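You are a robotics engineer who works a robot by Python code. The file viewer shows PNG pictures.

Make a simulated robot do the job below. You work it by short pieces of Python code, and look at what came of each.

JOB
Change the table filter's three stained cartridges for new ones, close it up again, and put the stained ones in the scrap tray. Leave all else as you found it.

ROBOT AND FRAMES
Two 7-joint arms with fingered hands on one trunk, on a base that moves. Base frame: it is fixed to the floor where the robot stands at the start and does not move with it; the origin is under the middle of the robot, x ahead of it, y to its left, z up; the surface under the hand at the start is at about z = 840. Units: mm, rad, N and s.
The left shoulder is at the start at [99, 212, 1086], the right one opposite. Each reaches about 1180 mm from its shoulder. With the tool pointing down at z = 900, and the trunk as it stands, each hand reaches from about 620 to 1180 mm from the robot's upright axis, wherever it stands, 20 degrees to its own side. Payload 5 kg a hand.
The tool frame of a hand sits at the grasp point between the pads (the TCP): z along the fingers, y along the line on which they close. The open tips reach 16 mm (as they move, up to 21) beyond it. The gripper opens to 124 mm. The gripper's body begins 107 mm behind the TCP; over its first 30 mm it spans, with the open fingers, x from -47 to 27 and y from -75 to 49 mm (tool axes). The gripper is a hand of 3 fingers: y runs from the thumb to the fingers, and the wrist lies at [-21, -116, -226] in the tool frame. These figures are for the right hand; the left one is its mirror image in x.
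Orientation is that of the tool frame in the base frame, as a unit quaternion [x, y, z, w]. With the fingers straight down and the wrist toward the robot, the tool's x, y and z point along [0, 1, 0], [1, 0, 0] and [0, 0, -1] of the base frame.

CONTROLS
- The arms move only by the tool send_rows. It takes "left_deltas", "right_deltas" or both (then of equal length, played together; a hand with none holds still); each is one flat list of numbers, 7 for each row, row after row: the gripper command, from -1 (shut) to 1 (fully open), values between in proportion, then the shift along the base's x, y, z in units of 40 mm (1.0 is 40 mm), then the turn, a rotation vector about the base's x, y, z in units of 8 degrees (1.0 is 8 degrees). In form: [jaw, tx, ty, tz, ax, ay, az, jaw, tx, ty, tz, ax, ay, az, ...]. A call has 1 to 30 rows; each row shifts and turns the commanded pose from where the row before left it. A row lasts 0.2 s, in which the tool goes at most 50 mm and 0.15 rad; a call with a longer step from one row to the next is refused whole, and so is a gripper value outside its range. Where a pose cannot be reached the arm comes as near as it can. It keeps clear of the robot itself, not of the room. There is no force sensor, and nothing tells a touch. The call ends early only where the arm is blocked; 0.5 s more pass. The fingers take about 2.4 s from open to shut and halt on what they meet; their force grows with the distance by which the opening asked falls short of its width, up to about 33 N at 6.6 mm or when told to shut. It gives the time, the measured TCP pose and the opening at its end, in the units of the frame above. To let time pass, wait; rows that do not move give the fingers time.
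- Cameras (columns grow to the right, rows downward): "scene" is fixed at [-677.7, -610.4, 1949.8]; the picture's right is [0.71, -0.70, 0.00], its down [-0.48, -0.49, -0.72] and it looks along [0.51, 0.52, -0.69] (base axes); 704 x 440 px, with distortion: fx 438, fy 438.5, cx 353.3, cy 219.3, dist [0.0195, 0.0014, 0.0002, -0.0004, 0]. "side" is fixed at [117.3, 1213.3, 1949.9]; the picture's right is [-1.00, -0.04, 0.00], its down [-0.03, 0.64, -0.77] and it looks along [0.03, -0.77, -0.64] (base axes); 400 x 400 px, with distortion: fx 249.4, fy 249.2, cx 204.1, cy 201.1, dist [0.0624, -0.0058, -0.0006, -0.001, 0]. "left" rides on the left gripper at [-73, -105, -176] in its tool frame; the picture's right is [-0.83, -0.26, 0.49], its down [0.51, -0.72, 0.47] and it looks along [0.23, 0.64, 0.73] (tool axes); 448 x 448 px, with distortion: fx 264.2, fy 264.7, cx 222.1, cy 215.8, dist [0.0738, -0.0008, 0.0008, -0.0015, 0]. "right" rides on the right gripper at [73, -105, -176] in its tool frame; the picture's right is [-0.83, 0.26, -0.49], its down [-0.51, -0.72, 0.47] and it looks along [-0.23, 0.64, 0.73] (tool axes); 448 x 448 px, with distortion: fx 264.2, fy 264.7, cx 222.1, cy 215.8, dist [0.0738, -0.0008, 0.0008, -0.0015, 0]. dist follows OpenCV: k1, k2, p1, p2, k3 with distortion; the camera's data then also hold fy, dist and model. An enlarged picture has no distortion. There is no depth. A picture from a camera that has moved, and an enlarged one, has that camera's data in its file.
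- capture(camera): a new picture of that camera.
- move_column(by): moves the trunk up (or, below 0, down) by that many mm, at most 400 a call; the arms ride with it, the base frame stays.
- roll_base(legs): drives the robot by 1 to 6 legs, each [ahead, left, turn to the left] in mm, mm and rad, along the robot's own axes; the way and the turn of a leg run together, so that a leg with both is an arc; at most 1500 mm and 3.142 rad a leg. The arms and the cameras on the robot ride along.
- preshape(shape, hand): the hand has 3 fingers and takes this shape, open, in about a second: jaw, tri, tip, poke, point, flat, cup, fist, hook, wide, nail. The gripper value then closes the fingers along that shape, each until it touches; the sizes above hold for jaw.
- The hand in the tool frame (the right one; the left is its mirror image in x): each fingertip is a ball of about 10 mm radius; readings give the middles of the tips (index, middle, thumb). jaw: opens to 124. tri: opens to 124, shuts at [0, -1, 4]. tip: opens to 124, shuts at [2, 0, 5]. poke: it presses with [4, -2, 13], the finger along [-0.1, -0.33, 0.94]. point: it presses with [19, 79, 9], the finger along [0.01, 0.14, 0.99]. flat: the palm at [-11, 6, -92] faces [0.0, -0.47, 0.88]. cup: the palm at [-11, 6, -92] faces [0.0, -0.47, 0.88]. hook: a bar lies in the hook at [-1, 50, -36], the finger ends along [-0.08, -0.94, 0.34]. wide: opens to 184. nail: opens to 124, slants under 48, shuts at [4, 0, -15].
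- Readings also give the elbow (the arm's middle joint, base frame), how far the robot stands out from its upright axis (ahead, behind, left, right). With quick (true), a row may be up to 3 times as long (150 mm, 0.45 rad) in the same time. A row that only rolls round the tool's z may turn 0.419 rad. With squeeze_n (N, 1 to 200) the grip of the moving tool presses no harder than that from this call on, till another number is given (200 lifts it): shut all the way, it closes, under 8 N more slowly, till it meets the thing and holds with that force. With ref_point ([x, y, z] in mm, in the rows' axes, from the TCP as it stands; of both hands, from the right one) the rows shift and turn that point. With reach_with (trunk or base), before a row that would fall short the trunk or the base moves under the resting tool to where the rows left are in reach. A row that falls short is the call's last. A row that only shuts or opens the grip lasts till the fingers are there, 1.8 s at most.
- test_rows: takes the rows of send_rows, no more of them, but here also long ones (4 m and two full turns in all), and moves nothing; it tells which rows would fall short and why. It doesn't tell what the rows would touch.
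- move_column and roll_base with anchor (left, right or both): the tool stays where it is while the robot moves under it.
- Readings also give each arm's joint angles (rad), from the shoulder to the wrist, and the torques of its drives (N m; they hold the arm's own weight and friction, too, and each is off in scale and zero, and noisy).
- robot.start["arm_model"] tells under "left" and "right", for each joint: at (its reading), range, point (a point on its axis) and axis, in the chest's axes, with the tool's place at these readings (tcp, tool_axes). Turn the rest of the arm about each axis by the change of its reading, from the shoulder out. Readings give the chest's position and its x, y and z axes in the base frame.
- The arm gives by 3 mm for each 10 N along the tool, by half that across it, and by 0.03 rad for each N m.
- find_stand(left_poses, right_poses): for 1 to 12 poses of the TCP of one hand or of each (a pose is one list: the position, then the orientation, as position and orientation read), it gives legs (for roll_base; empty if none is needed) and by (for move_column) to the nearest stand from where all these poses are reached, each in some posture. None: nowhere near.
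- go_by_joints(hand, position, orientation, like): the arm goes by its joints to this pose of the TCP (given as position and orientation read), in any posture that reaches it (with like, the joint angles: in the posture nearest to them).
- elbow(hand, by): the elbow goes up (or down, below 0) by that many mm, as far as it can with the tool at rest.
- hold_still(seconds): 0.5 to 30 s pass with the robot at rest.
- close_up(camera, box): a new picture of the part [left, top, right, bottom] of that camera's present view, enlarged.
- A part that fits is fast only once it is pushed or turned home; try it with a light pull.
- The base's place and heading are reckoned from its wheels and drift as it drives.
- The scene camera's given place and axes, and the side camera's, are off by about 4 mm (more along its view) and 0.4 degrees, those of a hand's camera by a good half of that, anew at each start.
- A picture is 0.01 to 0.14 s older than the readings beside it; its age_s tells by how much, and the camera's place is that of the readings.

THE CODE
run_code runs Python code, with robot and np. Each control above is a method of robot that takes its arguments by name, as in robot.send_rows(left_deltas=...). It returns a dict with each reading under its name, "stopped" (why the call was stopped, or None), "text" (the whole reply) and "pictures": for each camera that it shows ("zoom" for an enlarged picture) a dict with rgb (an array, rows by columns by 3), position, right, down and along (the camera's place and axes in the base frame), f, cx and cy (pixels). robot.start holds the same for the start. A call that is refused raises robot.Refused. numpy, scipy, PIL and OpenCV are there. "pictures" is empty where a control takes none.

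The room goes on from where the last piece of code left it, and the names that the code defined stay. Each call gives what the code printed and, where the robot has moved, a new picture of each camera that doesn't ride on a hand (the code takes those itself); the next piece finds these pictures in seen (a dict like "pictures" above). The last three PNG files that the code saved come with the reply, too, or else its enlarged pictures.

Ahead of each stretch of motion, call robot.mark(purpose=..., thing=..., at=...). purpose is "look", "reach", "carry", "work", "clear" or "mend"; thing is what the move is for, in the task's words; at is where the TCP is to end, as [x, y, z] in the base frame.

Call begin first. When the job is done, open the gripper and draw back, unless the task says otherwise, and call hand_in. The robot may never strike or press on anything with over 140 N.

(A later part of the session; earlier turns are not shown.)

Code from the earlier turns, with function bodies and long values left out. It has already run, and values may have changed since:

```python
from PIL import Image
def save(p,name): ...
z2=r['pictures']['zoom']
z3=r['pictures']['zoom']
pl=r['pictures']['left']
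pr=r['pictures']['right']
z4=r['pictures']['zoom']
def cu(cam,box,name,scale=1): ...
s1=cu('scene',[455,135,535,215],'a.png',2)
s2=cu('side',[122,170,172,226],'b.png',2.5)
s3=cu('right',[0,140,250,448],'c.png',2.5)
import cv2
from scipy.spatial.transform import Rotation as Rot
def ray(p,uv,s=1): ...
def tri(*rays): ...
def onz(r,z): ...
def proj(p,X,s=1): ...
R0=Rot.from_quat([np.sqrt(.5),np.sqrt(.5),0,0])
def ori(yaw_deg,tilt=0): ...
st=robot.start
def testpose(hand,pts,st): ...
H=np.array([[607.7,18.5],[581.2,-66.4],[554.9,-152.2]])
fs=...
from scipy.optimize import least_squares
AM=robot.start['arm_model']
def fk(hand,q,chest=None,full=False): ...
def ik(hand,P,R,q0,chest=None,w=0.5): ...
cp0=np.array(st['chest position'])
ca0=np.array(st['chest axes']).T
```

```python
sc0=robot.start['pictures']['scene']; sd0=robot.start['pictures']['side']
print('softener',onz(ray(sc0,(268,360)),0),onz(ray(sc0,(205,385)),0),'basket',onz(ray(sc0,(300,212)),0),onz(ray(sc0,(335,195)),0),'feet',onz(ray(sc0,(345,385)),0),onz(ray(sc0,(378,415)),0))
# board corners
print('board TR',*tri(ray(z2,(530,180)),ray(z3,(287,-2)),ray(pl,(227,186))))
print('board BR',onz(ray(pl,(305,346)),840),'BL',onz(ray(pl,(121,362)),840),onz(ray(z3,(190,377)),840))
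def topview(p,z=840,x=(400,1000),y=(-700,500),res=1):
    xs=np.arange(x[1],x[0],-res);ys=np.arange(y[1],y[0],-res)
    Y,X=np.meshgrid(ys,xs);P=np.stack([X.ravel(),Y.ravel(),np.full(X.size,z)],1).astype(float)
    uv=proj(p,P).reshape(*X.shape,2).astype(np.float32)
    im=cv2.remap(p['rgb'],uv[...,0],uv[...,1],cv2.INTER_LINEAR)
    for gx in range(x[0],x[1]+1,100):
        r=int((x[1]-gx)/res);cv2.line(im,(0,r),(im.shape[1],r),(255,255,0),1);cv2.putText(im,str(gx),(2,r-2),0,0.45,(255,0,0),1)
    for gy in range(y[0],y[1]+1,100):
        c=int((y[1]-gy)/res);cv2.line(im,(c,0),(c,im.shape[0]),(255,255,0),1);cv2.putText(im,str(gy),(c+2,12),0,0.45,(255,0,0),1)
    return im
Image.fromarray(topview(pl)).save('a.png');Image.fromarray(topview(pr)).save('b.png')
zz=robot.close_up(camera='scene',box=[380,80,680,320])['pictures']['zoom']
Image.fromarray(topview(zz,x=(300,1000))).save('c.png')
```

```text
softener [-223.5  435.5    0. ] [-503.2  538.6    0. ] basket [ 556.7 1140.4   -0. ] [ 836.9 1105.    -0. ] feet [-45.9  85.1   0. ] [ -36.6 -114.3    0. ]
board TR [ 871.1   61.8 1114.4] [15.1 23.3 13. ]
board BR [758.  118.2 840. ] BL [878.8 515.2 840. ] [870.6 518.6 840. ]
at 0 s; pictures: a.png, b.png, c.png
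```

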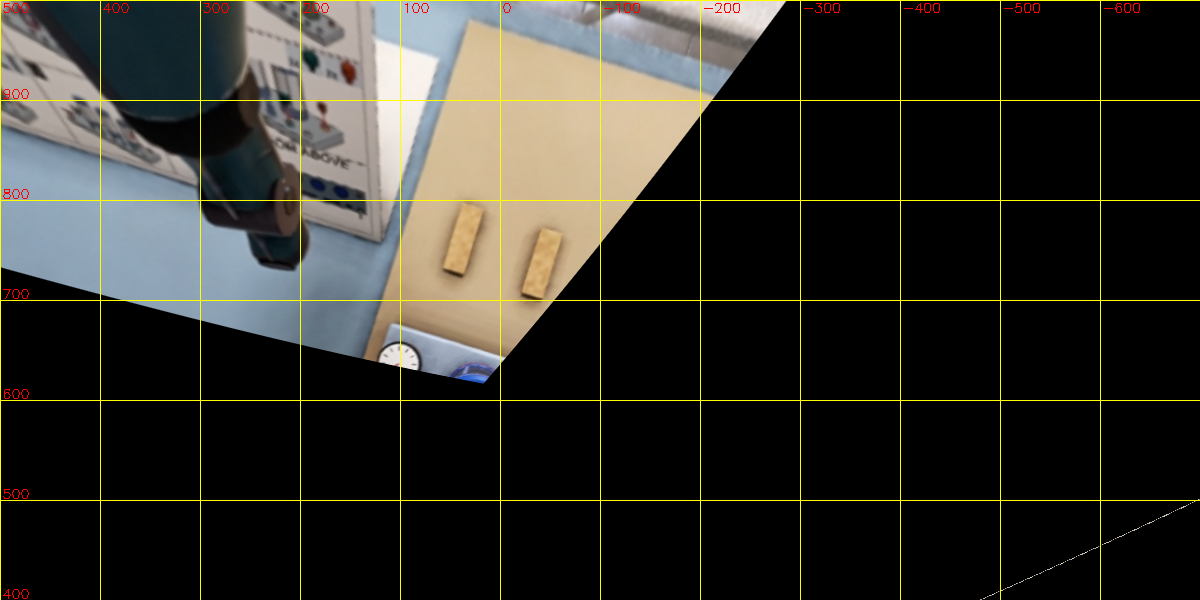

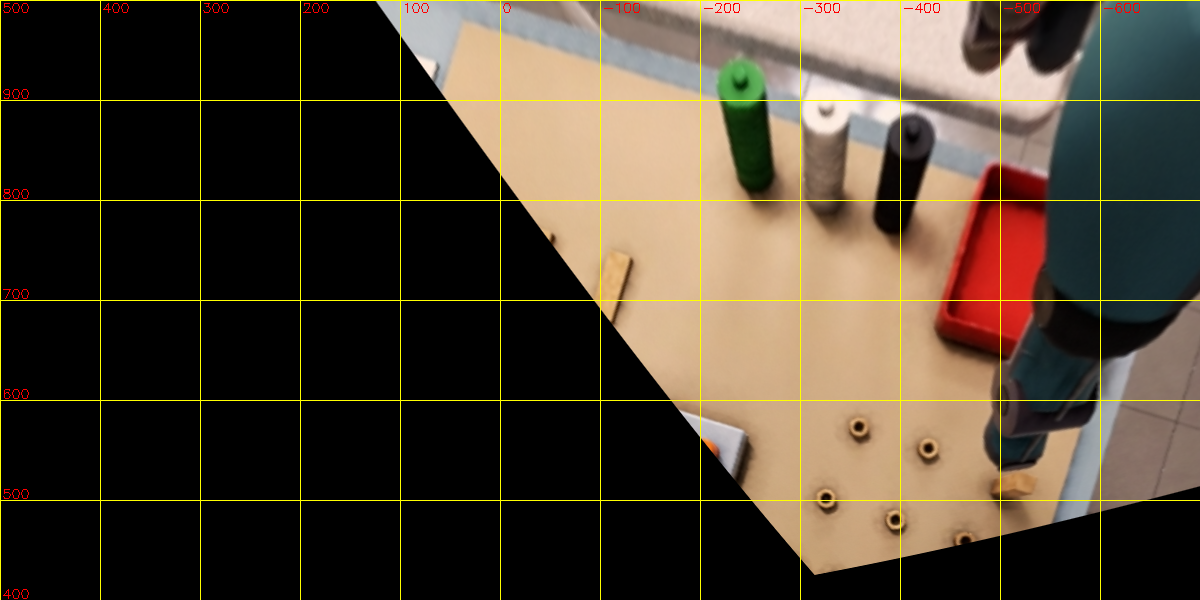

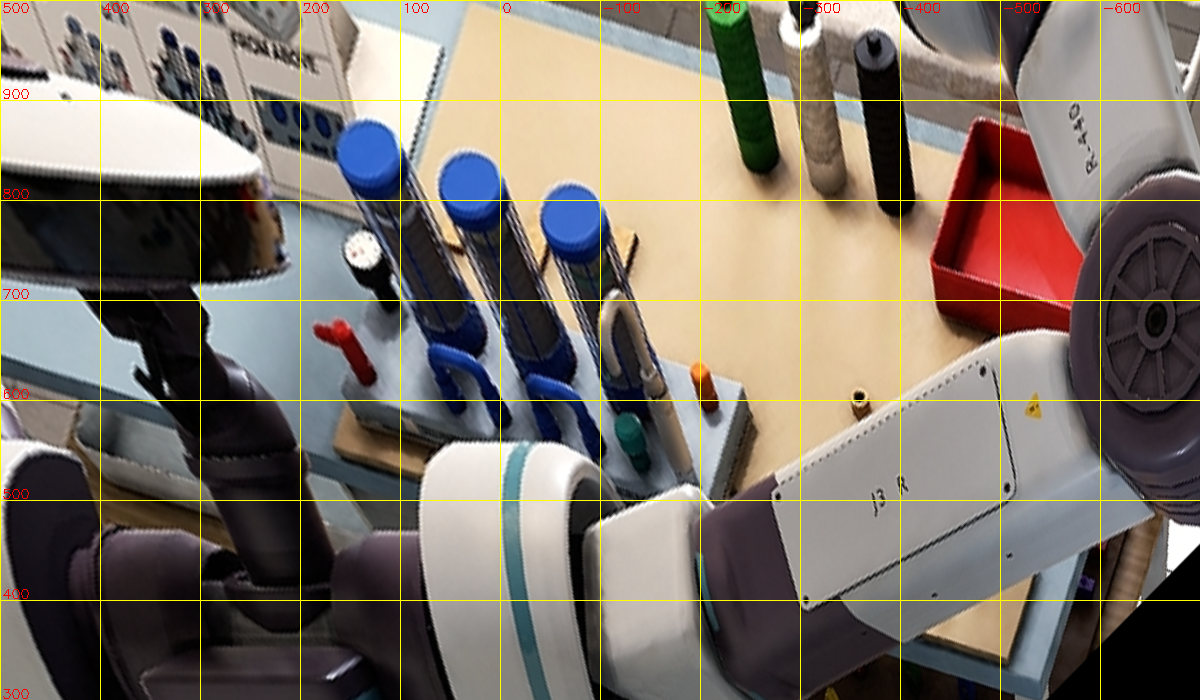

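```python
for name,ch in [('back100 left50',(cp0+[-100,50,0],ca0)),('back110 left90',(cp0+[-110,90,0],ca0))]:
    print(name)
    for hand,yaws in (('left',(-17,-17,-17)),('right',(0,0,-5))):
        for i in range(3):
            for z in (950,1140):
                q,e,mg=ik(hand,np.array([*H[i],z]),ori(yaws[i]),np.array(st[hand+'_joint angles']),ch,w=2)
                print(hand,i,z,np.array2string(q,precision=2),round(e,1),round(mg,2),fk(hand,q,ch,True)[2][3])
    for hand,P,y in [('right',(810,-263,925),-17),('right',(810,-263,1060),-17),('right',(740,-530,925),-17),('right',(784,-395,925),-17),('left',(860,-30,960),-17),('left',(860,-30,1130),-17),('left',(830,-130,960),-17),('left',(680,200,960),-17),('left',(680,200,1130),-17),('left',(700,300,1130),-17)]:
        q,e,mg=ik(hand,np.array(P),ori(y),np.array(st[hand+'_joint angles']),ch,w=2)
        print(hand,P,np.array2string(q,precision=2),round(e,1),round(mg,2),fk(hand,q,ch,True)[2][3])
```

```text
back100 left50
left 0 950 [ 2.29  0.6  -1.47  2.03  1.11 -1.41  1.16] 0.0 0.48 [ 411.2  503.1 1124.7]
left 0 1140 [ 2.5   0.54 -1.31  1.86  1.38 -1.56  1.03] 0.0 0.45 [ 404.8  479.1 1218.9]
left 1 950 [ 2.34  0.43 -1.51  2.    1.11 -1.44  1.31] 0.0 0.51 [ 443.8  428.8 1147.6]
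left 1 1140 [ 2.53  0.39 -1.33  1.83  1.37 -1.58  1.15] 0.0 0.43 [ 427.4  410.1 1240.7]
left 2 950 [ 2.37  0.25 -1.55  1.93  1.11 -1.46  1.42] 0.0 0.54 [ 463.7  344.8 1167.1]
left 2 1140 [ 2.56  0.22 -1.35  1.76  1.35 -1.6   1.25] 0.0 0.41 [ 440.2  331.9 1258.6]
right 0 950 [-0.62  2.47  1.41  2.09  1.16 -1.39  1.48] 0.0 0.09 [ 377.2 -429.8 1205.9]
right 0 1140 [-0.35  2.51  1.48  1.91  1.49 -1.47  1.29] 0.0 0.06 [ 338.6 -414.8 1309.3]
right 1 950 [-0.49  2.29  1.27  2.2   1.19 -1.29  1.42] 0.0 0.28 [ 308.8 -499.3 1225.1]
right 1 1140 [-0.24  2.33  1.37  2.02  1.54 -1.41  1.21] 0.0 0.23 [ 274.2 -483.5 1309.5]
right 2 950 [-0.3   2.13  1.07  2.29  1.21 -1.25  1.41] 0.0 0.23 [ 232.7 -551.2 1237.7]
right 2 1140 [-0.04  2.19  1.17  2.1   1.58 -1.38  1.19] 0.0 0.38 [ 197.8 -532.4 1314.8]
right (810, -263, 925) [-0.59  2.3   1.19  1.57  1.22 -1.13  1.13] 0.0 0.26 [ 326.4 -495.2 1190.4]
right (810, -263, 1060) [-0.5   2.33  1.32  1.48  1.33 -1.3   0.99] 0.0 0.24 [ 322.  -485.  1228.7]
right (740, -530, 925) [-0.28  2.    0.8   1.5   1.44 -0.9   0.7 ] 0.0 0.57 [ 188.4 -586.6 1200.3]
right (784, -395, 925) [-0.45  2.15  1.    1.55  1.32 -1.    0.95] 0.0 0.42 [ 259.1 -546.3 1203.2]
left (860, -30, 960) [ 2.19  0.26 -1.32  1.2   1.09 -1.27  0.65] 0.0 0.66 [ 470.   349.2 1089.9]
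left (860, -30, 1130) [ 2.38  0.17 -1.24  1.02  1.2  -1.42  0.53] 0.0 0.58 [ 465.3  311.4 1183.4]
left (830, -130, 960) [ 2.23  0.12 -1.38  1.16  1.07 -1.28  0.77] 0.0 0.52 [ 477.2  282.1 1104.3]
left (680, 200, 960) [ 2.17  0.88 -1.32  1.92  1.2  -1.32  0.76] 0.0 0.59 [ 329.7  608.9 1085.2]
left (680, 200, 1130) [ 2.4   0.8  -1.25  1.77  1.39 -1.5   0.67] 0.0 0.51 [ 345.9  582.6 1166.5]
left (700, 300, 1130) [ 2.36  0.92 -1.2   1.7   1.43 -1.48  0.48] 0.0 0.53 [ 309.5  621.7 1148.4]
back110 left90
left 0 950 [ 2.3   0.51 -1.48  1.97  1.1  -1.41  1.19] 0.0 0.55 [ 420.4  505.6 1129.9]
left 0 1140 [ 2.5   0.46 -1.32  1.8   1.36 -1.56  1.05] 0.0 0.45 [ 410.4  482.5 1224.8]
left 1 950 [ 2.34  0.34 -1.52  1.92  1.1  -1.44  1.31] 0.0 0.57 [ 446.3  429.1 1150.4]
left 1 1140 [ 2.53  0.3  -1.34  1.75  1.34 -1.58  1.16] 0.0 0.43 [ 427.7  411.1 1244. ]
left 2 950 [ 2.37  0.16 -1.55  1.83  1.11 -1.46  1.41] 0.0 0.55 [ 459.1  344.9 1166.8]
left 2 1140 [ 2.56  0.14 -1.36  1.67  1.33 -1.59  1.24] 0.0 0.41 [ 434.4  331.8 1259.2]
right 0 950 [-0.58  2.4   1.36  2.09  1.18 -1.33  1.42] 0.0 0.17 [ 343.2 -418.8 1210.5]
right 0 1140 [-0.34  2.44  1.45  1.92  1.49 -1.44  1.22] 0.0 0.12 [ 310.5 -402.3 1303.1]
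right 1 950 [-0.43  2.22  1.2   2.19  1.2  -1.23  1.35] 0.0 0.32 [ 270.6 -482.4 1227.1]
right 1 1140 [-0.21  2.27  1.32  2.01  1.54 -1.38  1.13] 0.0 0.3 [ 242.3 -465.4 1302.8]
right 2 950 [-0.24  2.06  0.98  2.26  1.22 -1.2   1.32] 0.0 0.26 [ 193.8 -528.7 1233.7]
right 2 1140 [ 0.01  2.14  1.09  2.07  1.58 -1.35  1.1 ] 0.0 0.43 [ 165.7 -508.2 1306.9]
right (810, -263, 925) [-0.58  2.28  1.16  1.51  1.26 -1.08  1.05] 0.0 0.29 [ 307.3 -463.7 1191.3]
right (810, -263, 1060) [-0.49  2.3   1.3   1.42  1.35 -1.26  0.91] 0.0 0.26 [ 304.2 -453.6 1226.6]
right (740, -530, 925) [-0.31  2.    0.8   1.4   1.51 -0.87  0.58] 0.0 0.56 [ 183.4 -545.  1197.5]
right (784, -395, 925) [-0.45  2.14  0.98  1.47  1.37 -0.96  0.85] 0.0 0.43 [ 245.8 -509.1 1201.4]
left (860, -30, 960) [ 2.2   0.17 -1.33  1.1   1.08 -1.26  0.64] 0.0 0.57 [ 465.8  346.8 1094.4]
left (860, -30, 1130) [ 2.39  0.08 -1.24  0.9   1.18 -1.4   0.51] 0.0 0.48 [ 456.7  305.8 1189. ]
left (830, -130, 960) [ 2.24  0.02 -1.4   1.04  1.09 -1.26  0.75] 0.0 0.42 [ 466.6  276.1 1111.8]
left (680, 200, 960) [ 2.19  0.8  -1.34  1.89  1.17 -1.33  0.81] 0.0 0.62 [ 346.4  621.3 1090.3]
left (680, 200, 1130) [ 2.41  0.73 -1.26  1.74  1.37 -1.5   0.72] 0.0 0.51 [ 357.9  594.8 1173.9]
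left (700, 300, 1130) [ 2.37  0.85 -1.22  1.68  1.4  -1.48  0.53] 0.0 0.53 [ 322.1  639.5 1155. ]
at 0 s; pictures: none, as the robot has not moved
```

```python
LOG=[]
def upd(r):
    global st
    if 'left_position' in r: st=r
    if r.get('stopped'): print('STOPPED:',r['stopped'])
    return r
def pose(h): return np.array(st[h+'_position'],float),Rot.from_quat(st[h+'_orientation'])
def shot(cam,box=None,name=None,scale=1):
    r=robot.capture(camera=cam) if box is None else robot.close_up(camera=cam,box=[float(b) for b in box])
    p=dict(r['pictures'][cam if box is None else 'zoom']); p['cam']=cam; p['s']=scale
    if cam in('left','right'): p['tool']=pose(cam)
    if name:
        im=Image.fromarray(p['rgb'])
        if scale!=1: im=im.resize((int(round(im.width*scale)),int(round(im.height*scale))),Image.BICUBIC)
        im.save(name)
    LOG.append(p); return p
old={}
old['L']=shot('left',[320,280,448,448]); old['L2']=shot('left',[240,180,400,360])
old['Rc']=shot('right',[105,140,225,260]); old['Rr']=shot('right',[0,280,170,448])
robot.mark(purpose='reach',thing='table filter',at=[668,162,1154])
r=upd(robot.roll_base(legs=[[-100,70,0]])); print(r['text'])
L1=shot('left',None,'a.png',2); R1=shot('right',None,'b.png',2)
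for p in (L1,R1):
    P,R=p['tool'];print(R.inv().apply(p['position']-P),R.inv().apply(np.array([p['right'],p['down'],p['along']])).round(4).tolist())
```

```text
time_s: 1.9
left_position: [663.1, 164.0, 1152.6]
left_orientation: [0.706, 0.708, 0.0, 0.0]
left_finger_gap: 123.5
left_shape: jaw
left_fingertips: [[-9.6, 71.2, 3.9], [15.9, 71.0, 4.2], [-0.2, -72.2, 2.2]]
left_joint angles: [2.122, 0.494, -0.785, 1.787, 0.979, -2.011, 0.902]
left_joint torques: [47.34, -4.24, 14.4, 0.71, -0.22, 1.67, -0.28]
left_elbow: [425.1, 488.2, 1077.8]
right_position: [471.7, -314.4, 1163.9]
right_orientation: [0.706, 0.708, 0.0, 0.0]
right_finger_gap: 123.5
right_shape: jaw
right_fingertips: [[8.5, 70.8, 4.0], [-15.9, 71.7, 5.9], [0.2, -71.9, 1.7]]
right_joint angles: [0.768, 1.955, 0.38, 2.128, 1.778, -1.264, 0.691]
right_joint torques: [16.4, 34.2, 13.09, -10.15, -0.54, 0.99, -0.17]
right_elbow: [3.0, -579.3, 1280.9]
trunk travel left (down, up): [-275.0, 288.0]
robot x, y, heading: [-104.1, 71.4, 0.004]
stands out: [864.0, 297.0, 509.0, 745.0]
chest position: [-20.5, 70.2, 1099.2]
chest axes: [[0.8071, 0.0018, -0.5904], [-0.002, 1.0, 0.0003], [0.5904, 0.001, 0.8071]]
[ -72.  -102.8 -175.1] [[-0.83, -0.2614, 0.4927], [0.5072, -0.7213, 0.4716], [0.232, 0.6414, 0.7314]]
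[  72.  -103.3 -175.1] [[-0.8295, 0.2628, -0.4928], [-0.5079, -0.7218, 0.4701], [-0.2322, 0.6401, 0.7322]]
at 2 s; pictures: scene, side, a.png, b.png
```

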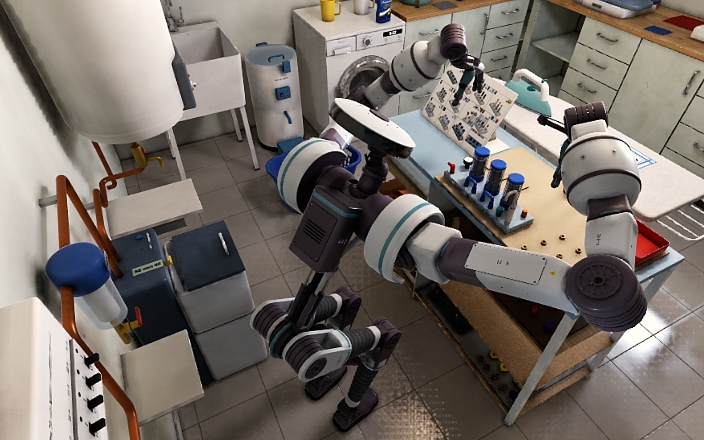

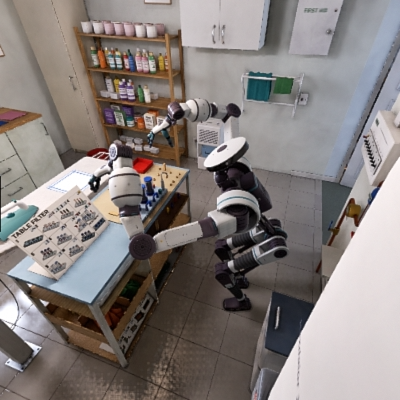

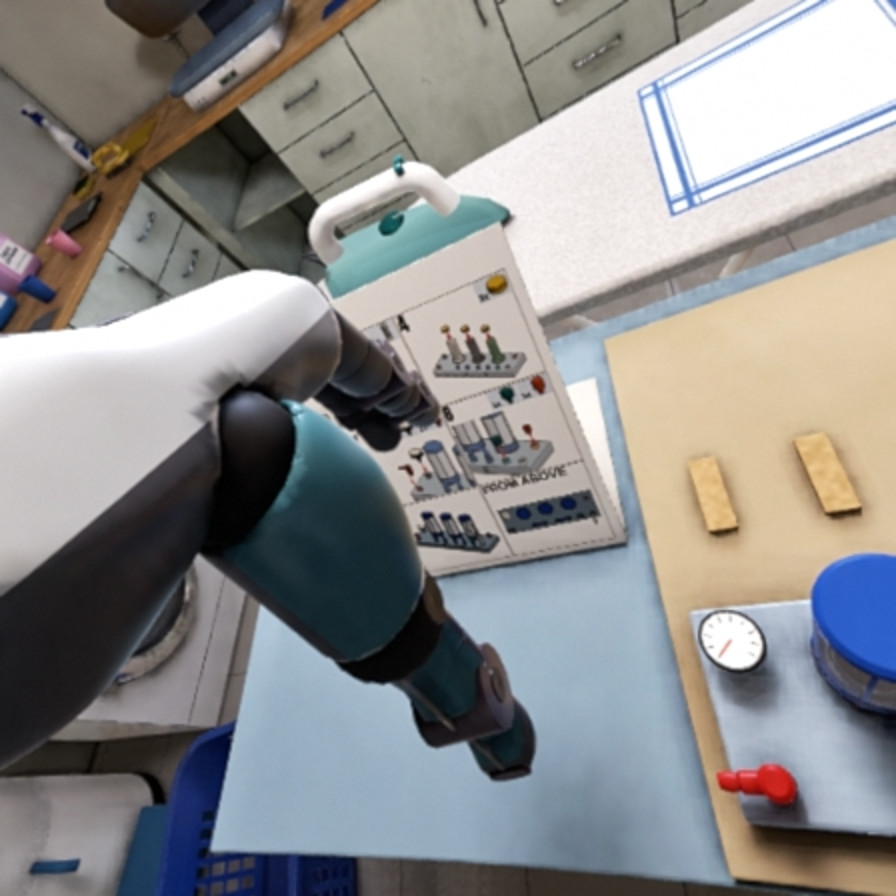

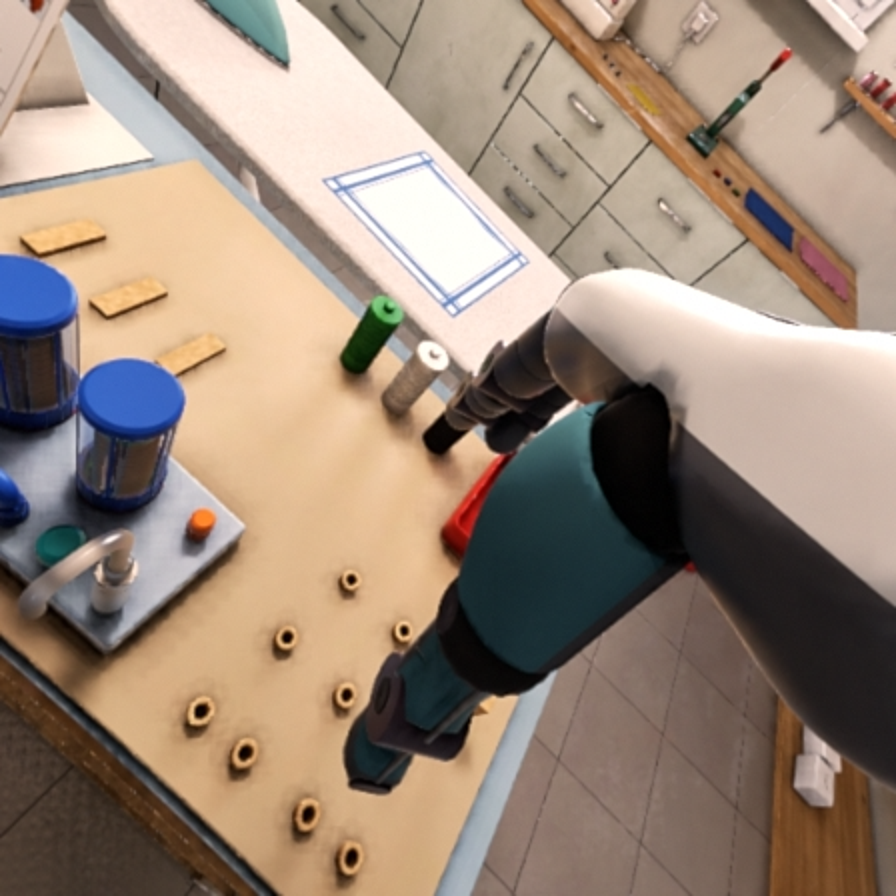

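```python
print(np.linalg.norm(pl['position']-pr['position']),np.linalg.norm(L1['position']-R1['position']),L1['position'],R1['position'])
print(pl['position']-pr['position'],L1['position']-R1['position'])
for k in ('right','down','along'): print(np.array2string(pl[k],precision=4),np.array2string(L1[k],precision=4),np.array2string(pr[k],precision=4),np.array2string(R1[k],precision=4))
La=shot('left',[290,160,448,420],'a.png',3)
Ra=shot('right',[0,70,230,330],'b.png',3)
Sa=shot('scene',[430,120,600,260],'c.png',2)
```

```text
386.192361395199 385.9149388142418 [ 560.5   91.7 1327.7] [ 368.2 -242.7 1339. ]
[192.7 334.5 -11. ] [192.3 334.4 -11.3]
[-0.2627 -0.8294 -0.493 ] [-0.2591 -0.8307 -0.4927] [ 0.2619 -0.8296  0.4932] [ 0.2651 -0.8288  0.4928]
[-0.7216  0.5081 -0.4701] [-0.7227  0.5052 -0.4716] [-0.7209 -0.5079 -0.4716] [-0.7204 -0.5099 -0.4701]
[ 0.6404  0.2322 -0.7321] [ 0.6407  0.2338 -0.7314] [ 0.6417 -0.232  -0.731 ] [ 0.6408 -0.2304 -0.7322]
at 2 s; pictures: a.png, b.png, c.png
```

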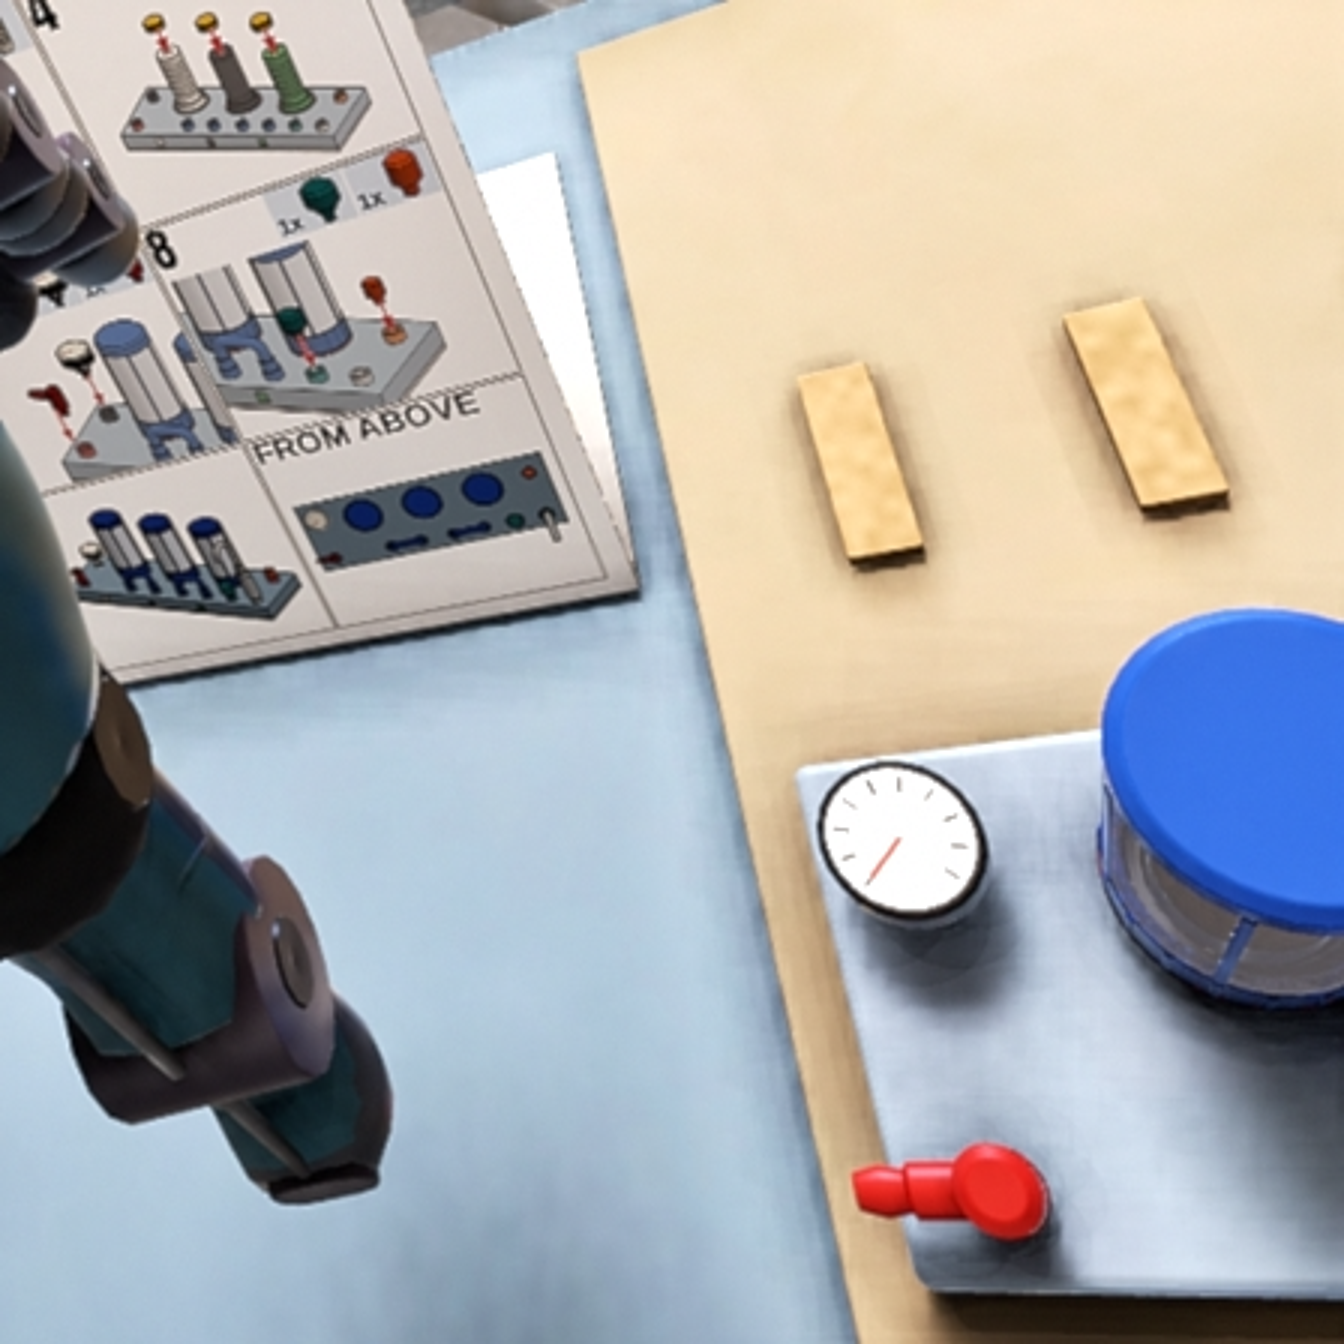

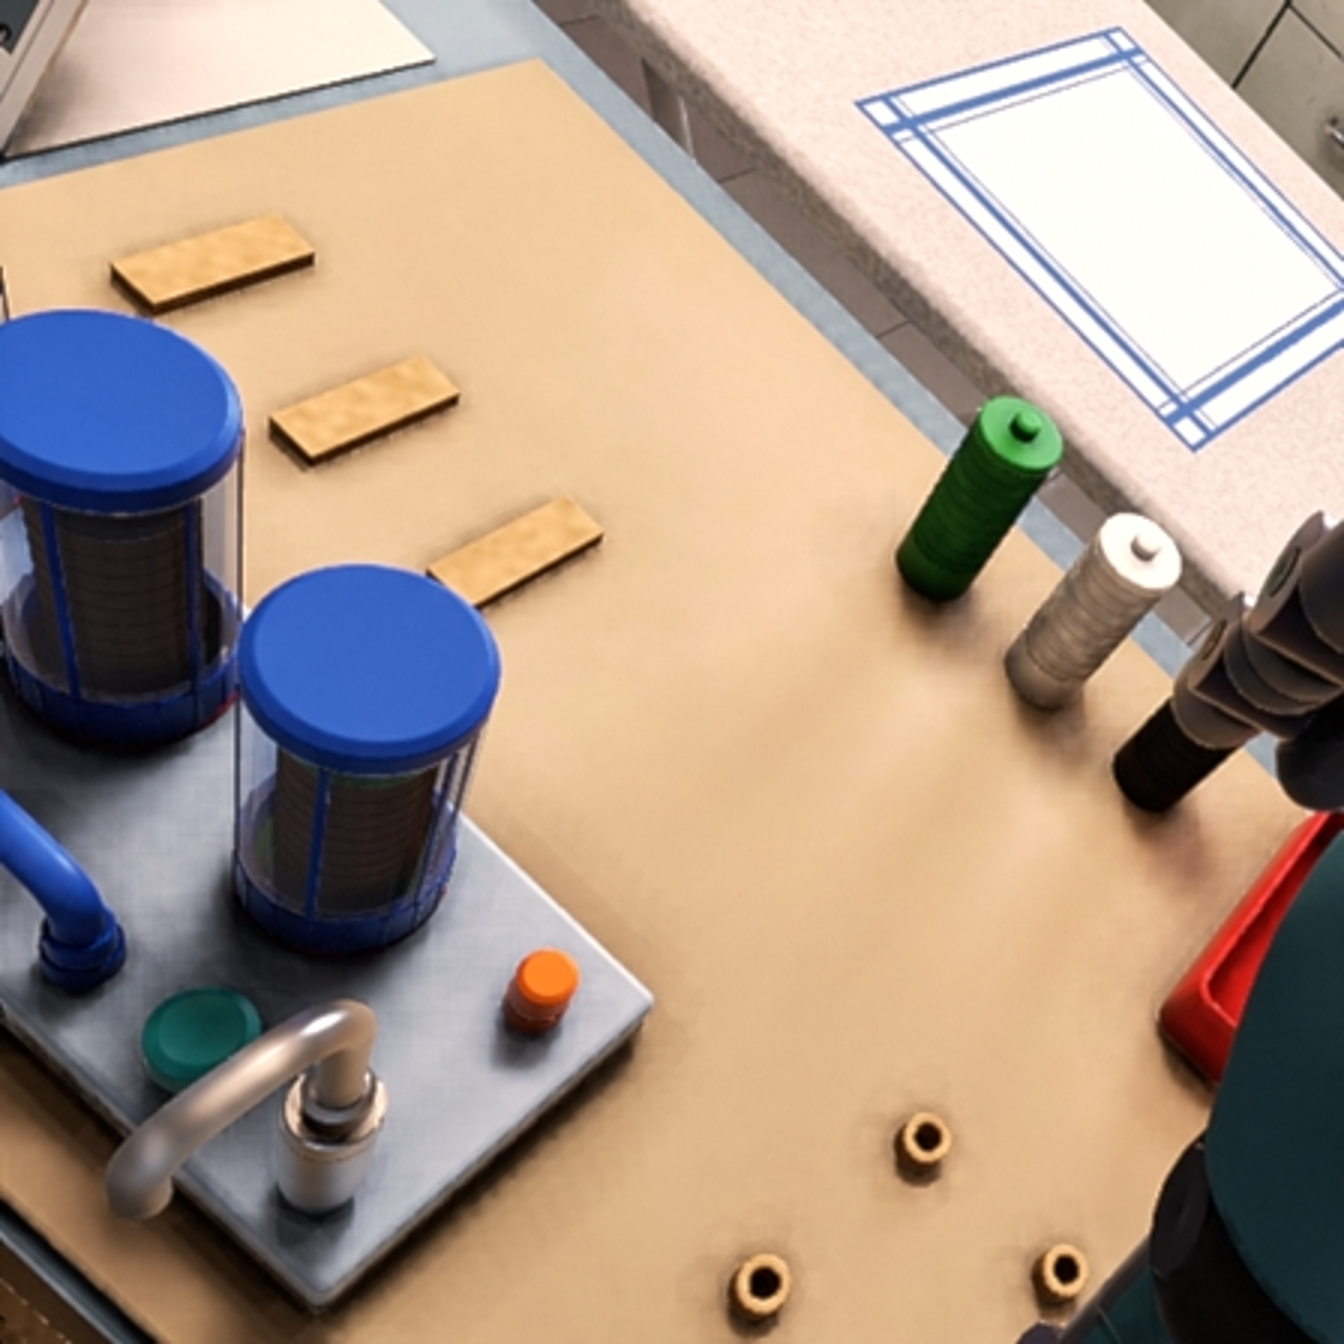

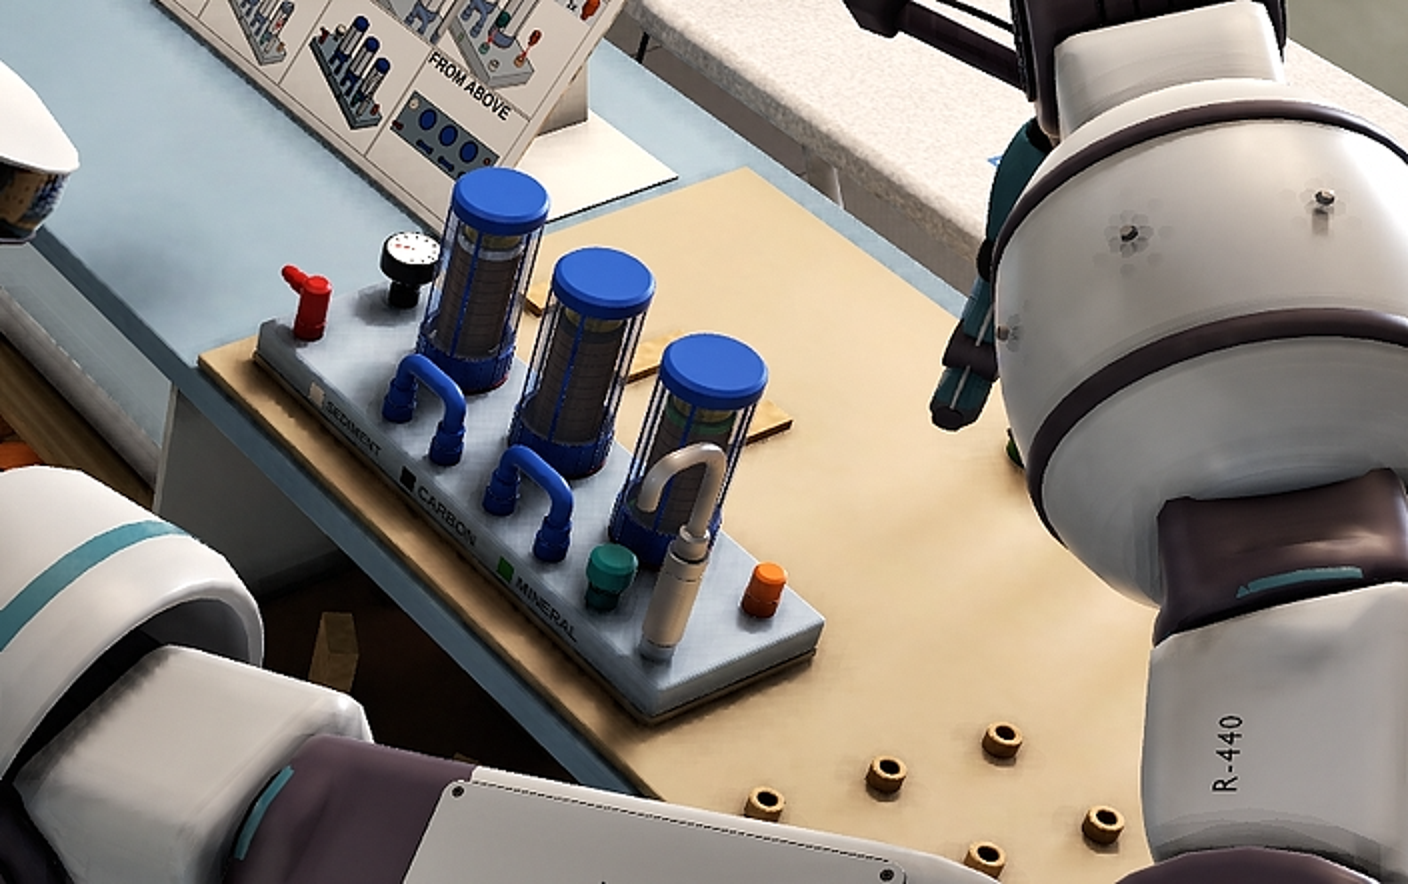

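```python
for p,c,s,o in [(s1,'scene',2,1),(s2,'side',2.5,1),(s3,'right',2.5,1),(z4,'scene',1,1),(Sa,'scene',2,1)]:
    p['cam']=c;p['s']=s;p['old']=o
OBS=[]
def add(p,sig=2.0,**kw):
    for k,v in kw.items(): OBS.append((p,k,np.array(v,float),sig))
add(La,matFL=(579,55),standC=(555,153),s1FL=(798,377),s1FR=(863,362),s1NL=(849,558),s1NR=(923,545),s2FL=(1063,315),s2FR=(1141,298),s2NL=(1141,504),s2NR=(1229,488),gauge=(901,838),red=(1002,1191))
add(Ra,matFL=(540,59),standC=(435,59),s1NL=(111,265),s1FL=(274,215),s1FR=(314,252),s1NR=(151,305),s2NL=(270,418),s2FL=(419,356),s2FR=(459,393),s2NR=(309,460),s3NL=(427,569),s3FL=(564,497),s3FR=(603,533),orange=(549,976),rA=(927,1137),rB=(763,1283),rC=(1064,1269),gstub=(1028,421),wstub=(1149,541))
add(Ra,4,H3=(370,652))
add(s1,matFL=(995,126),standC=(876,144),s1NR=(634,372),s3FR=(1076,569),s2FL=(880,411),gauge=(410,268),red=(242,330),orange=(1036,835),H1=(566,173),H2=(745,313),H3=(940,466),teal=(760,813))
add(Sa,rA=(1003,733),rB=(887,768),rC=(1103,817),rD=(985,853),rE=(765,797),orange=(770,571))
add(z4,1.2,gstub=(262,67),bstub=(370,142))
add(s2,gauge=(165,746),red=(351,796),teal=(725,355),orange=(614,263),H1=(251,430),H2=(386,287),H3=(511,155),s3FR=(101,476),s3FL=(73,510),rB=(625,157),rD=(843,117) ,rE=(918,254))
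add(s3,gstub=(546,83),wstub=(648,184),bstub=(750,282),rA=(429,704),rB=(252,854),rC=(548,818),rD=(390,980),orange=(33,598),s3FR=(184,180),s3FL=(153,147),s3NL=(7,218),s3NR=(43,251),s2FR=(61,61))
CAL={c:np.zeros(6) for c in('scene','side','left','right')};ODO=np.zeros(3)
def corr(p,cal=None,odo=None,ex=None):
    cal=CAL if cal is None else cal; odo=ODO if odo is None else odo
    c=cal[p['cam']].copy()
    if ex is not None: c=c+ex
    M=np.array([p['right'],p['down'],p['along']]).T
    U,_,Vt=np.linalg.svd(M);M=U@Vt
    pos=p['position']+M@c[:3];M=M@Rot.from_rotvec(c[3:]/1000).as_matrix()
    if p.get('old') or p['cam'] in('scene','side'):
        Rz=Rot.from_euler('z',odo[2]/1000).as_matrix();pos=Rz@pos+[odo[0],odo[1],0];M=Rz@M
    q=dict(p);q.update(position=pos,right=M[:,0],down=M[:,1],along=M[:,2]);return q
def cray(p,uv): return ray(corr(p),uv,p['s'])
PT={}
def BA(verbose=True,extra=None):
    global ODO
    names=sorted({k for _,k,_,_ in OBS if sum(o[1]==k for o in OBS)>1})
    for k in names:
        if k not in PT: PT[k]=tri(*[cray(p,uv) for p,kk,uv,_ in OBS if kk==k])[0]
    pics={id(o[0]):o[0] for o in OBS}
    keys=sorted({(p['cam'],tuple(p['position'])) for p in pics.values() if p['cam'] in('left','right')})
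    cams=list(CAL)
    x0=np.r_[np.concatenate([CAL[c] for c in cams]),ODO,np.zeros(6*len(keys)),np.concatenate([PT[k] for k in names])]
    pri=np.r_[[3,3,5,5,5,5]*2,[1.5,1.5,2,3,3,3]*2,[3,3,4],[.3,.3,.3,.8,.8,.8]*len(keys)]
    n0=len(pri)
    grp={i:[o for o in OBS if id(o[0])==i and o[1] in names] for i in pics}
    def un(x):
        return {c:x[6*i:6*i+6] for i,c in enumerate(cams)},x[24:27],{k:x[27+6*i:33+6*i] for i,k in enumerate(keys)},{k:x[n0+3*i:n0+3*i+3] for i,k in enumerate(names)}
    def f(x):
        cal,odo,ex,P=un(x);res=[x[:n0]/pri]
        for i,g in grp.items():
            if not g: continue
            p=pics[i];q=corr(p,cal,odo,ex.get((p['cam'],tuple(p['position']))))
            res.append(((proj(q,np.array([P[o[1]] for o in g]),p['s'])-np.array([o[2] for o in g]))/np.array([o[3] for o in g])[:,None]).ravel())
        if extra: res.append(extra(cal,P))
        return np.concatenate(res)
    s=least_squares(f,x0,loss='soft_l1',f_scale=2)
    cal,odo,ex,P=un(s.x);CAL.update(cal);ODO=odo;PT.update(P)
    r=s.fun[n0:];j=0
    for i,g in grp.items():
        for o in g:
            if np.abs(r[j:j+2]).max()>2.5: print('outlier',o[0]['cam'],o[1],r[j:j+2]*o[3])
            j+=2
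    sd=np.sqrt(np.diag(np.linalg.inv(s.jac.T@s.jac)))
    print('rms',np.sqrt(np.mean(r**2)));
    for i,c in enumerate(cams): print(c,CAL[c],sd[6*i:6*i+6])
    print('odo',ODO)
    if verbose:
        for i,k in enumerate(names): print(k,PT[k],sd[n0+3*i:n0+3*i+3])
BA()
```

```text
outlier scene rB [  2.6 -11.7]
outlier side rB [145.7  30.4]
rms 6.068304050911315
scene [-0.1  0.5  2.8 -3.9 -3.5 -4.5] [2.6 2.6 4.2 1.8 1.8 2.5]
side [-1.3 -0.7 -5.7 -0.4 -2.1  3. ] [2.8 2.8 5.  1.9 1.8 3.1]
left [ 0.2  1.3 -2.5 -0.8  1.6  1.3] [1.3 1.5 1.9 2.5 2.9 2.7]
right [ 0.6 -0.5  2.7  0.8  2.4 -0.3] [1.3 1.3 2.  2.2 2.5 2.2]
odo [-1.4  0.5 -0.2]
H1 [ 606.9   22.6 1004.4] [1.9 1.6 2.2]
H2 [ 580.5  -62.4 1004.7] [1.9 1.6 2.2]
H3 [ 554.4 -148.3 1004.7] [1.9 1.5 2.2]
bstub [ 782.2 -391.9  952.3] [4.1 2.  4.1]
gauge [637.5  87.3 915.4] [1.9 1.6 2.4]
gstub [ 821.3 -257.9  954.4] [4.4 1.8 4.1]
matFL [973.   28.8 844.6] [3.9 2.  3.6]
orange [ 543.1 -219.6  903.1] [1.9 1.6 2.5]
rA [ 572.  -358.8  857. ] [2.2 1.8 3.1]
rB [ 501.4 -326.5  865.6] [2.1 1.8 4.3]
rC [ 550.7 -425.4  857.8] [2.2 1.9 3. ]
rD [ 482.  -393.8  856.9] [2.1 1.9 2.8]
rE [ 434.6 -292.7  857.2] [2.1 1.9 2.7]
red [566.6 108.7 913.7] [1.8 1.6 2.3]
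s1FL [790.4  35.1 852.7] [2.6 1.8 3.1]
s1FR [784.9  15.2 852. ] [2.6 1.8 3.1]
s1NL [728.6  54.6 851. ] [2.3 1.8 3. ]
s1NR [721.5  34.1 853. ] [2.3 1.7 2.8]
s2FL [767.1 -41.3 852.6] [2.4 1.7 2.8]
s2FR [760.5 -61.5 852.9] [2.4 1.8 2.8]
s2NL [705.1 -22.2 851. ] [2.2 1.7 2.8]
s2NR [698.  -42.6 851.6] [2.2 1.7 2.8]
s3FL [ 743.6 -117.6  851.6] [2.3 1.7 2.7]
s3FR [ 737.5 -138.2  852.2] [2.2 1.7 2.7]
s3NL [ 678.7 -100.1  855.2] [3.1 2.2 4.9]
standC [938.2  59.4 838.2] [3.7 2.  3.6]
teal [ 485.3 -154.3  906.9] [1.9 1.6 2.4]
wstub [ 800.5 -324.9  954.2] [5.7 2.  5.8]
at 2 s; pictures: none, as the robot has not moved
```

```python
OBS[:]=[o for o in OBS if not(o[0] is s2 and o[1]=='rB')]
BA(False)
CMD={h:[*pose(h),1.0] for h in('left','right')}
def jw(g): return float(np.clip(2*g/123.6-1,-1,1))
def plan(hand,wps,v=36,acc=14,rad=40,vend=None,jaw=None,jaw_span=(0,1),start=None):
    """wps: list of (pos,Rot or None[,speed limit on the leg to it]); returns list of (pos,Rot,jaw) per row"""
    p0,Rs,j0=CMD[hand] if start is None else start
    P=[np.array(p0,float)];Rr=[Rs];V=[]
    for w in wps:
        P.append(np.array(w[0],float));Rr.append(w[1] if len(w)>1 and w[1] is not None else Rr[-1]);V.append(w[2] if len(w)>2 else v)
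    n=len(P)-1
    L=[max(np.linalg.norm(P[i+1]-P[i]),(Rr[i+1]*Rr[i].inv()).magnitude()*300,1e-6) for i in range(n)]
    S=np.r_[0,np.cumsum(L)]
    rads=rad if hasattr(rad,'__len__') else [rad]*(n-1)
    rr=[0]+[min(rads[i],L[i]*(0.98 if i==0 else 0.5),L[i+1]*(0.98 if i==n-2 else 0.5)) for i in range(n-1)]+[0]
    def lin(s):
        i=min(max(np.searchsorted(S,s,side='right')-1,0),n-1);t=(s-S[i])/L[i]
        return P[i]+t*(P[i+1]-P[i]),Rot.from_rotvec(t*(Rr[i+1]*Rr[i].inv()).as_rotvec())*Rr[i],i
    def at(s):
        p,R,i=lin(s)
        for k in range(1,n):
            if rr[k]>0 and abs(s-S[k])<rr[k]:
                t=(s-S[k]+rr[k])/(2*rr[k]);a=lin(S[k]-rr[k])[0];b=lin(S[k]+rr[k])[0]
                p=(1-t)**2*a+2*t*(1-t)*P[k]+t*t*b
        return p,R
    ss=np.linspace(0,S[-1],600);ds=ss[1]
    vl=np.array([V[lin(s)[2]] for s in ss],float);vl[0]=vl[-1]=0
    for i in range(1,len(ss)): vl[i]=min(vl[i],np.sqrt(vl[i-1]**2+2*acc*ds))
    for i in range(len(ss)-2,-1,-1): vl[i]=min(vl[i],np.sqrt(vl[i+1]**2+2*acc*ds))
    T=np.r_[0,np.cumsum(2*ds/(vl[1:]+vl[:-1]))];N=max(1,int(np.ceil(T[-1])))
    out=[]
    for k in range(1,N+1):
        s=np.interp(T[-1]*k/N,T,ss);p,R=at(s)
        j=j0 if jaw is None or k/N<=jaw_span[0] else jaw
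        out.append((p,R,j))
    return out
def torows(hand,seq):
    p,R,_=CMD[hand];rows=[]
    for q,Rq,j in seq:
        rows.append([float(j),*map(float,(q-p)/40),*map(float,(Rq*R.inv()).as_rotvec()/np.radians(8))]);p,R=q,Rq
    return rows
def show(h):
    P,R=pose(h);e=(R*CMD[h][1].inv()).as_rotvec()*1000
    print(h,'t',st['time_s'],'pos',P,'err',P-CMD[h][0],'rot err mrad',e,'gap',st[h+'_finger_gap'],'tips',st[h+'_fingertips'],'\n   q',st[h+'_joint angles'],'tq',st[h+'_joint torques'],'elbow',st[h+'_elbow'])
def run(left=None,right=None,test=True,quiet=False,**kw):
    seqs={h:list(s) for h,s in(('left',left),('right',right)) if s}
    N=max(len(s) for s in seqs.values())
    for s in seqs.values(): s+=[s[-1]]*(N-len(s))
    for a in range(0,N,30):
        args={h+'_deltas':sum(torows(h,s[a:a+30]),[]) for h,s in seqs.items()}
        if test:
            t=robot.test_rows(**args)['text']
            if 'short' in t or 'every row is in reach' not in t:
                print('NOT RUN:',t);return None
        r=upd(robot.send_rows(**args,**kw))
        for h,s in seqs.items(): CMD[h]=list(s[min(a+29,N-1)])
        if r.get('stopped'):
            print(r['text']);break
    if not quiet:
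        for h in seqs: show(h)
    return r
def hold(hand,jaw,n=1): return [(CMD[hand][0],CMD[hand][1],jaw)]*n
YAW=-17.1
Hc=[PT['H1'].copy(),PT['H2'].copy(),PT['H3'].copy()]
print(Hc,np.degrees(np.arctan2(*(Hc[0]-Hc[2])[:2])))
tgt=np.array([*Hc[0][:2],1058])+ori(YAW).apply([-2,0,0])
robot.mark(purpose='reach',thing='sediment housing',at=[float(tgt[0]),float(tgt[1]),990.0])
r=run(left=plan('left',[(tgt+[0,0,50],ori(YAW)),(tgt,None)],jaw=jw(92)))
print(r['text'])
Lb=shot('left',None,'a.png',2); Lb2=shot('left',[150,150,448,448],'b.png',3)
```

```text
rms 0.36218449049587076
scene [-0.2  0.4  2.5 -3.3 -3.6 -3. ] [2.6 2.6 4.2 1.8 1.8 2.4]
side [-1.1 -0.3 -4.6  0.5 -2.5  1.5] [2.8 2.8 4.8 1.9 1.8 3. ]
left [ 0.1  1.2 -2.7 -0.7  1.4  1. ] [1.3 1.5 2.  2.5 2.8 2.6]
right [ 0.6 -0.5  2.8  1.   2.2  0.4] [1.3 1.3 2.  2.2 2.4 2.2]
odo [-1.3 -0.4  0.9]
[array([ 607.2,   22.5, 1004.7]), array([ 581. ,  -62.6, 1005. ]), array([ 554.9, -148.4, 1004.9])] 17.02250191628322
left t 4.0 pos [ 604.9   20.  1057.2] err [-1.7 -0.6 -0.8] rot err mrad [-0.8  4.4  0.3] gap 92.5 tips [[-7.5, 55.6, 4.5], [14.8, 55.8, 5.4], [0.4, -57.5, 3.9]] 
   q [2.204, 0.478, -1.134, 1.936, 1.143, -1.682, 1.035] tq [45.43, -3.23, 16.96, -0.51, -0.34, 1.69, -0.18] elbow [433.8, 477.0, 1104.1]
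time_s: 4.0
left_position: [604.9, 20.0, 1057.2]
left_orientation: [0.804, 0.594, -0.002, -0.001]
left_finger_gap: 92.5
left_shape: jaw
left_fingertips: [[-7.5, 55.6, 4.5], [14.8, 55.8, 5.4], [0.4, -57.5, 3.9]]
left_joint angles: [2.204, 0.478, -1.134, 1.936, 1.143, -1.682, 1.035]
left_joint torques: [45.43, -3.23, 16.96, -0.51, -0.34, 1.69, -0.18]
left_elbow: [433.8, 477.0, 1104.1]
right_position: [471.9, -314.5, 1164.6]
right_orientation: [0.706, 0.708, 0.0, 0.0]
right_finger_gap: 123.5
right_shape: jaw
right_fingertips: [[8.5, 70.8, 4.0], [-15.9, 71.7, 5.9], [0.2, -71.9, 1.7]]
right_joint angles: [0.768, 1.955, 0.38, 2.128, 1.778, -1.264, 0.691]
right_joint torques: [16.62, 34.11, 12.72, -9.89, -0.65, 1.04, -0.12]
right_elbow: [3.0, -579.3, 1280.9]
left joints allow a turn about the tool's z of: [3.665, -2.443]
trunk travel left (down, up): [-275.0, 288.0]
robot x, y, heading: [-104.2, 71.5, 0.004]
stands out: [804.0, 297.0, 489.0, 745.0]
chest position: [-21.1, 70.3, 1098.9]
chest axes: [[0.8078, 0.0017, -0.5895], [-0.002, 1.0, 0.0001], [0.5895, 0.0011, 0.8078]]
at 4 s; pictures: scene, side, a.png, b.png
```

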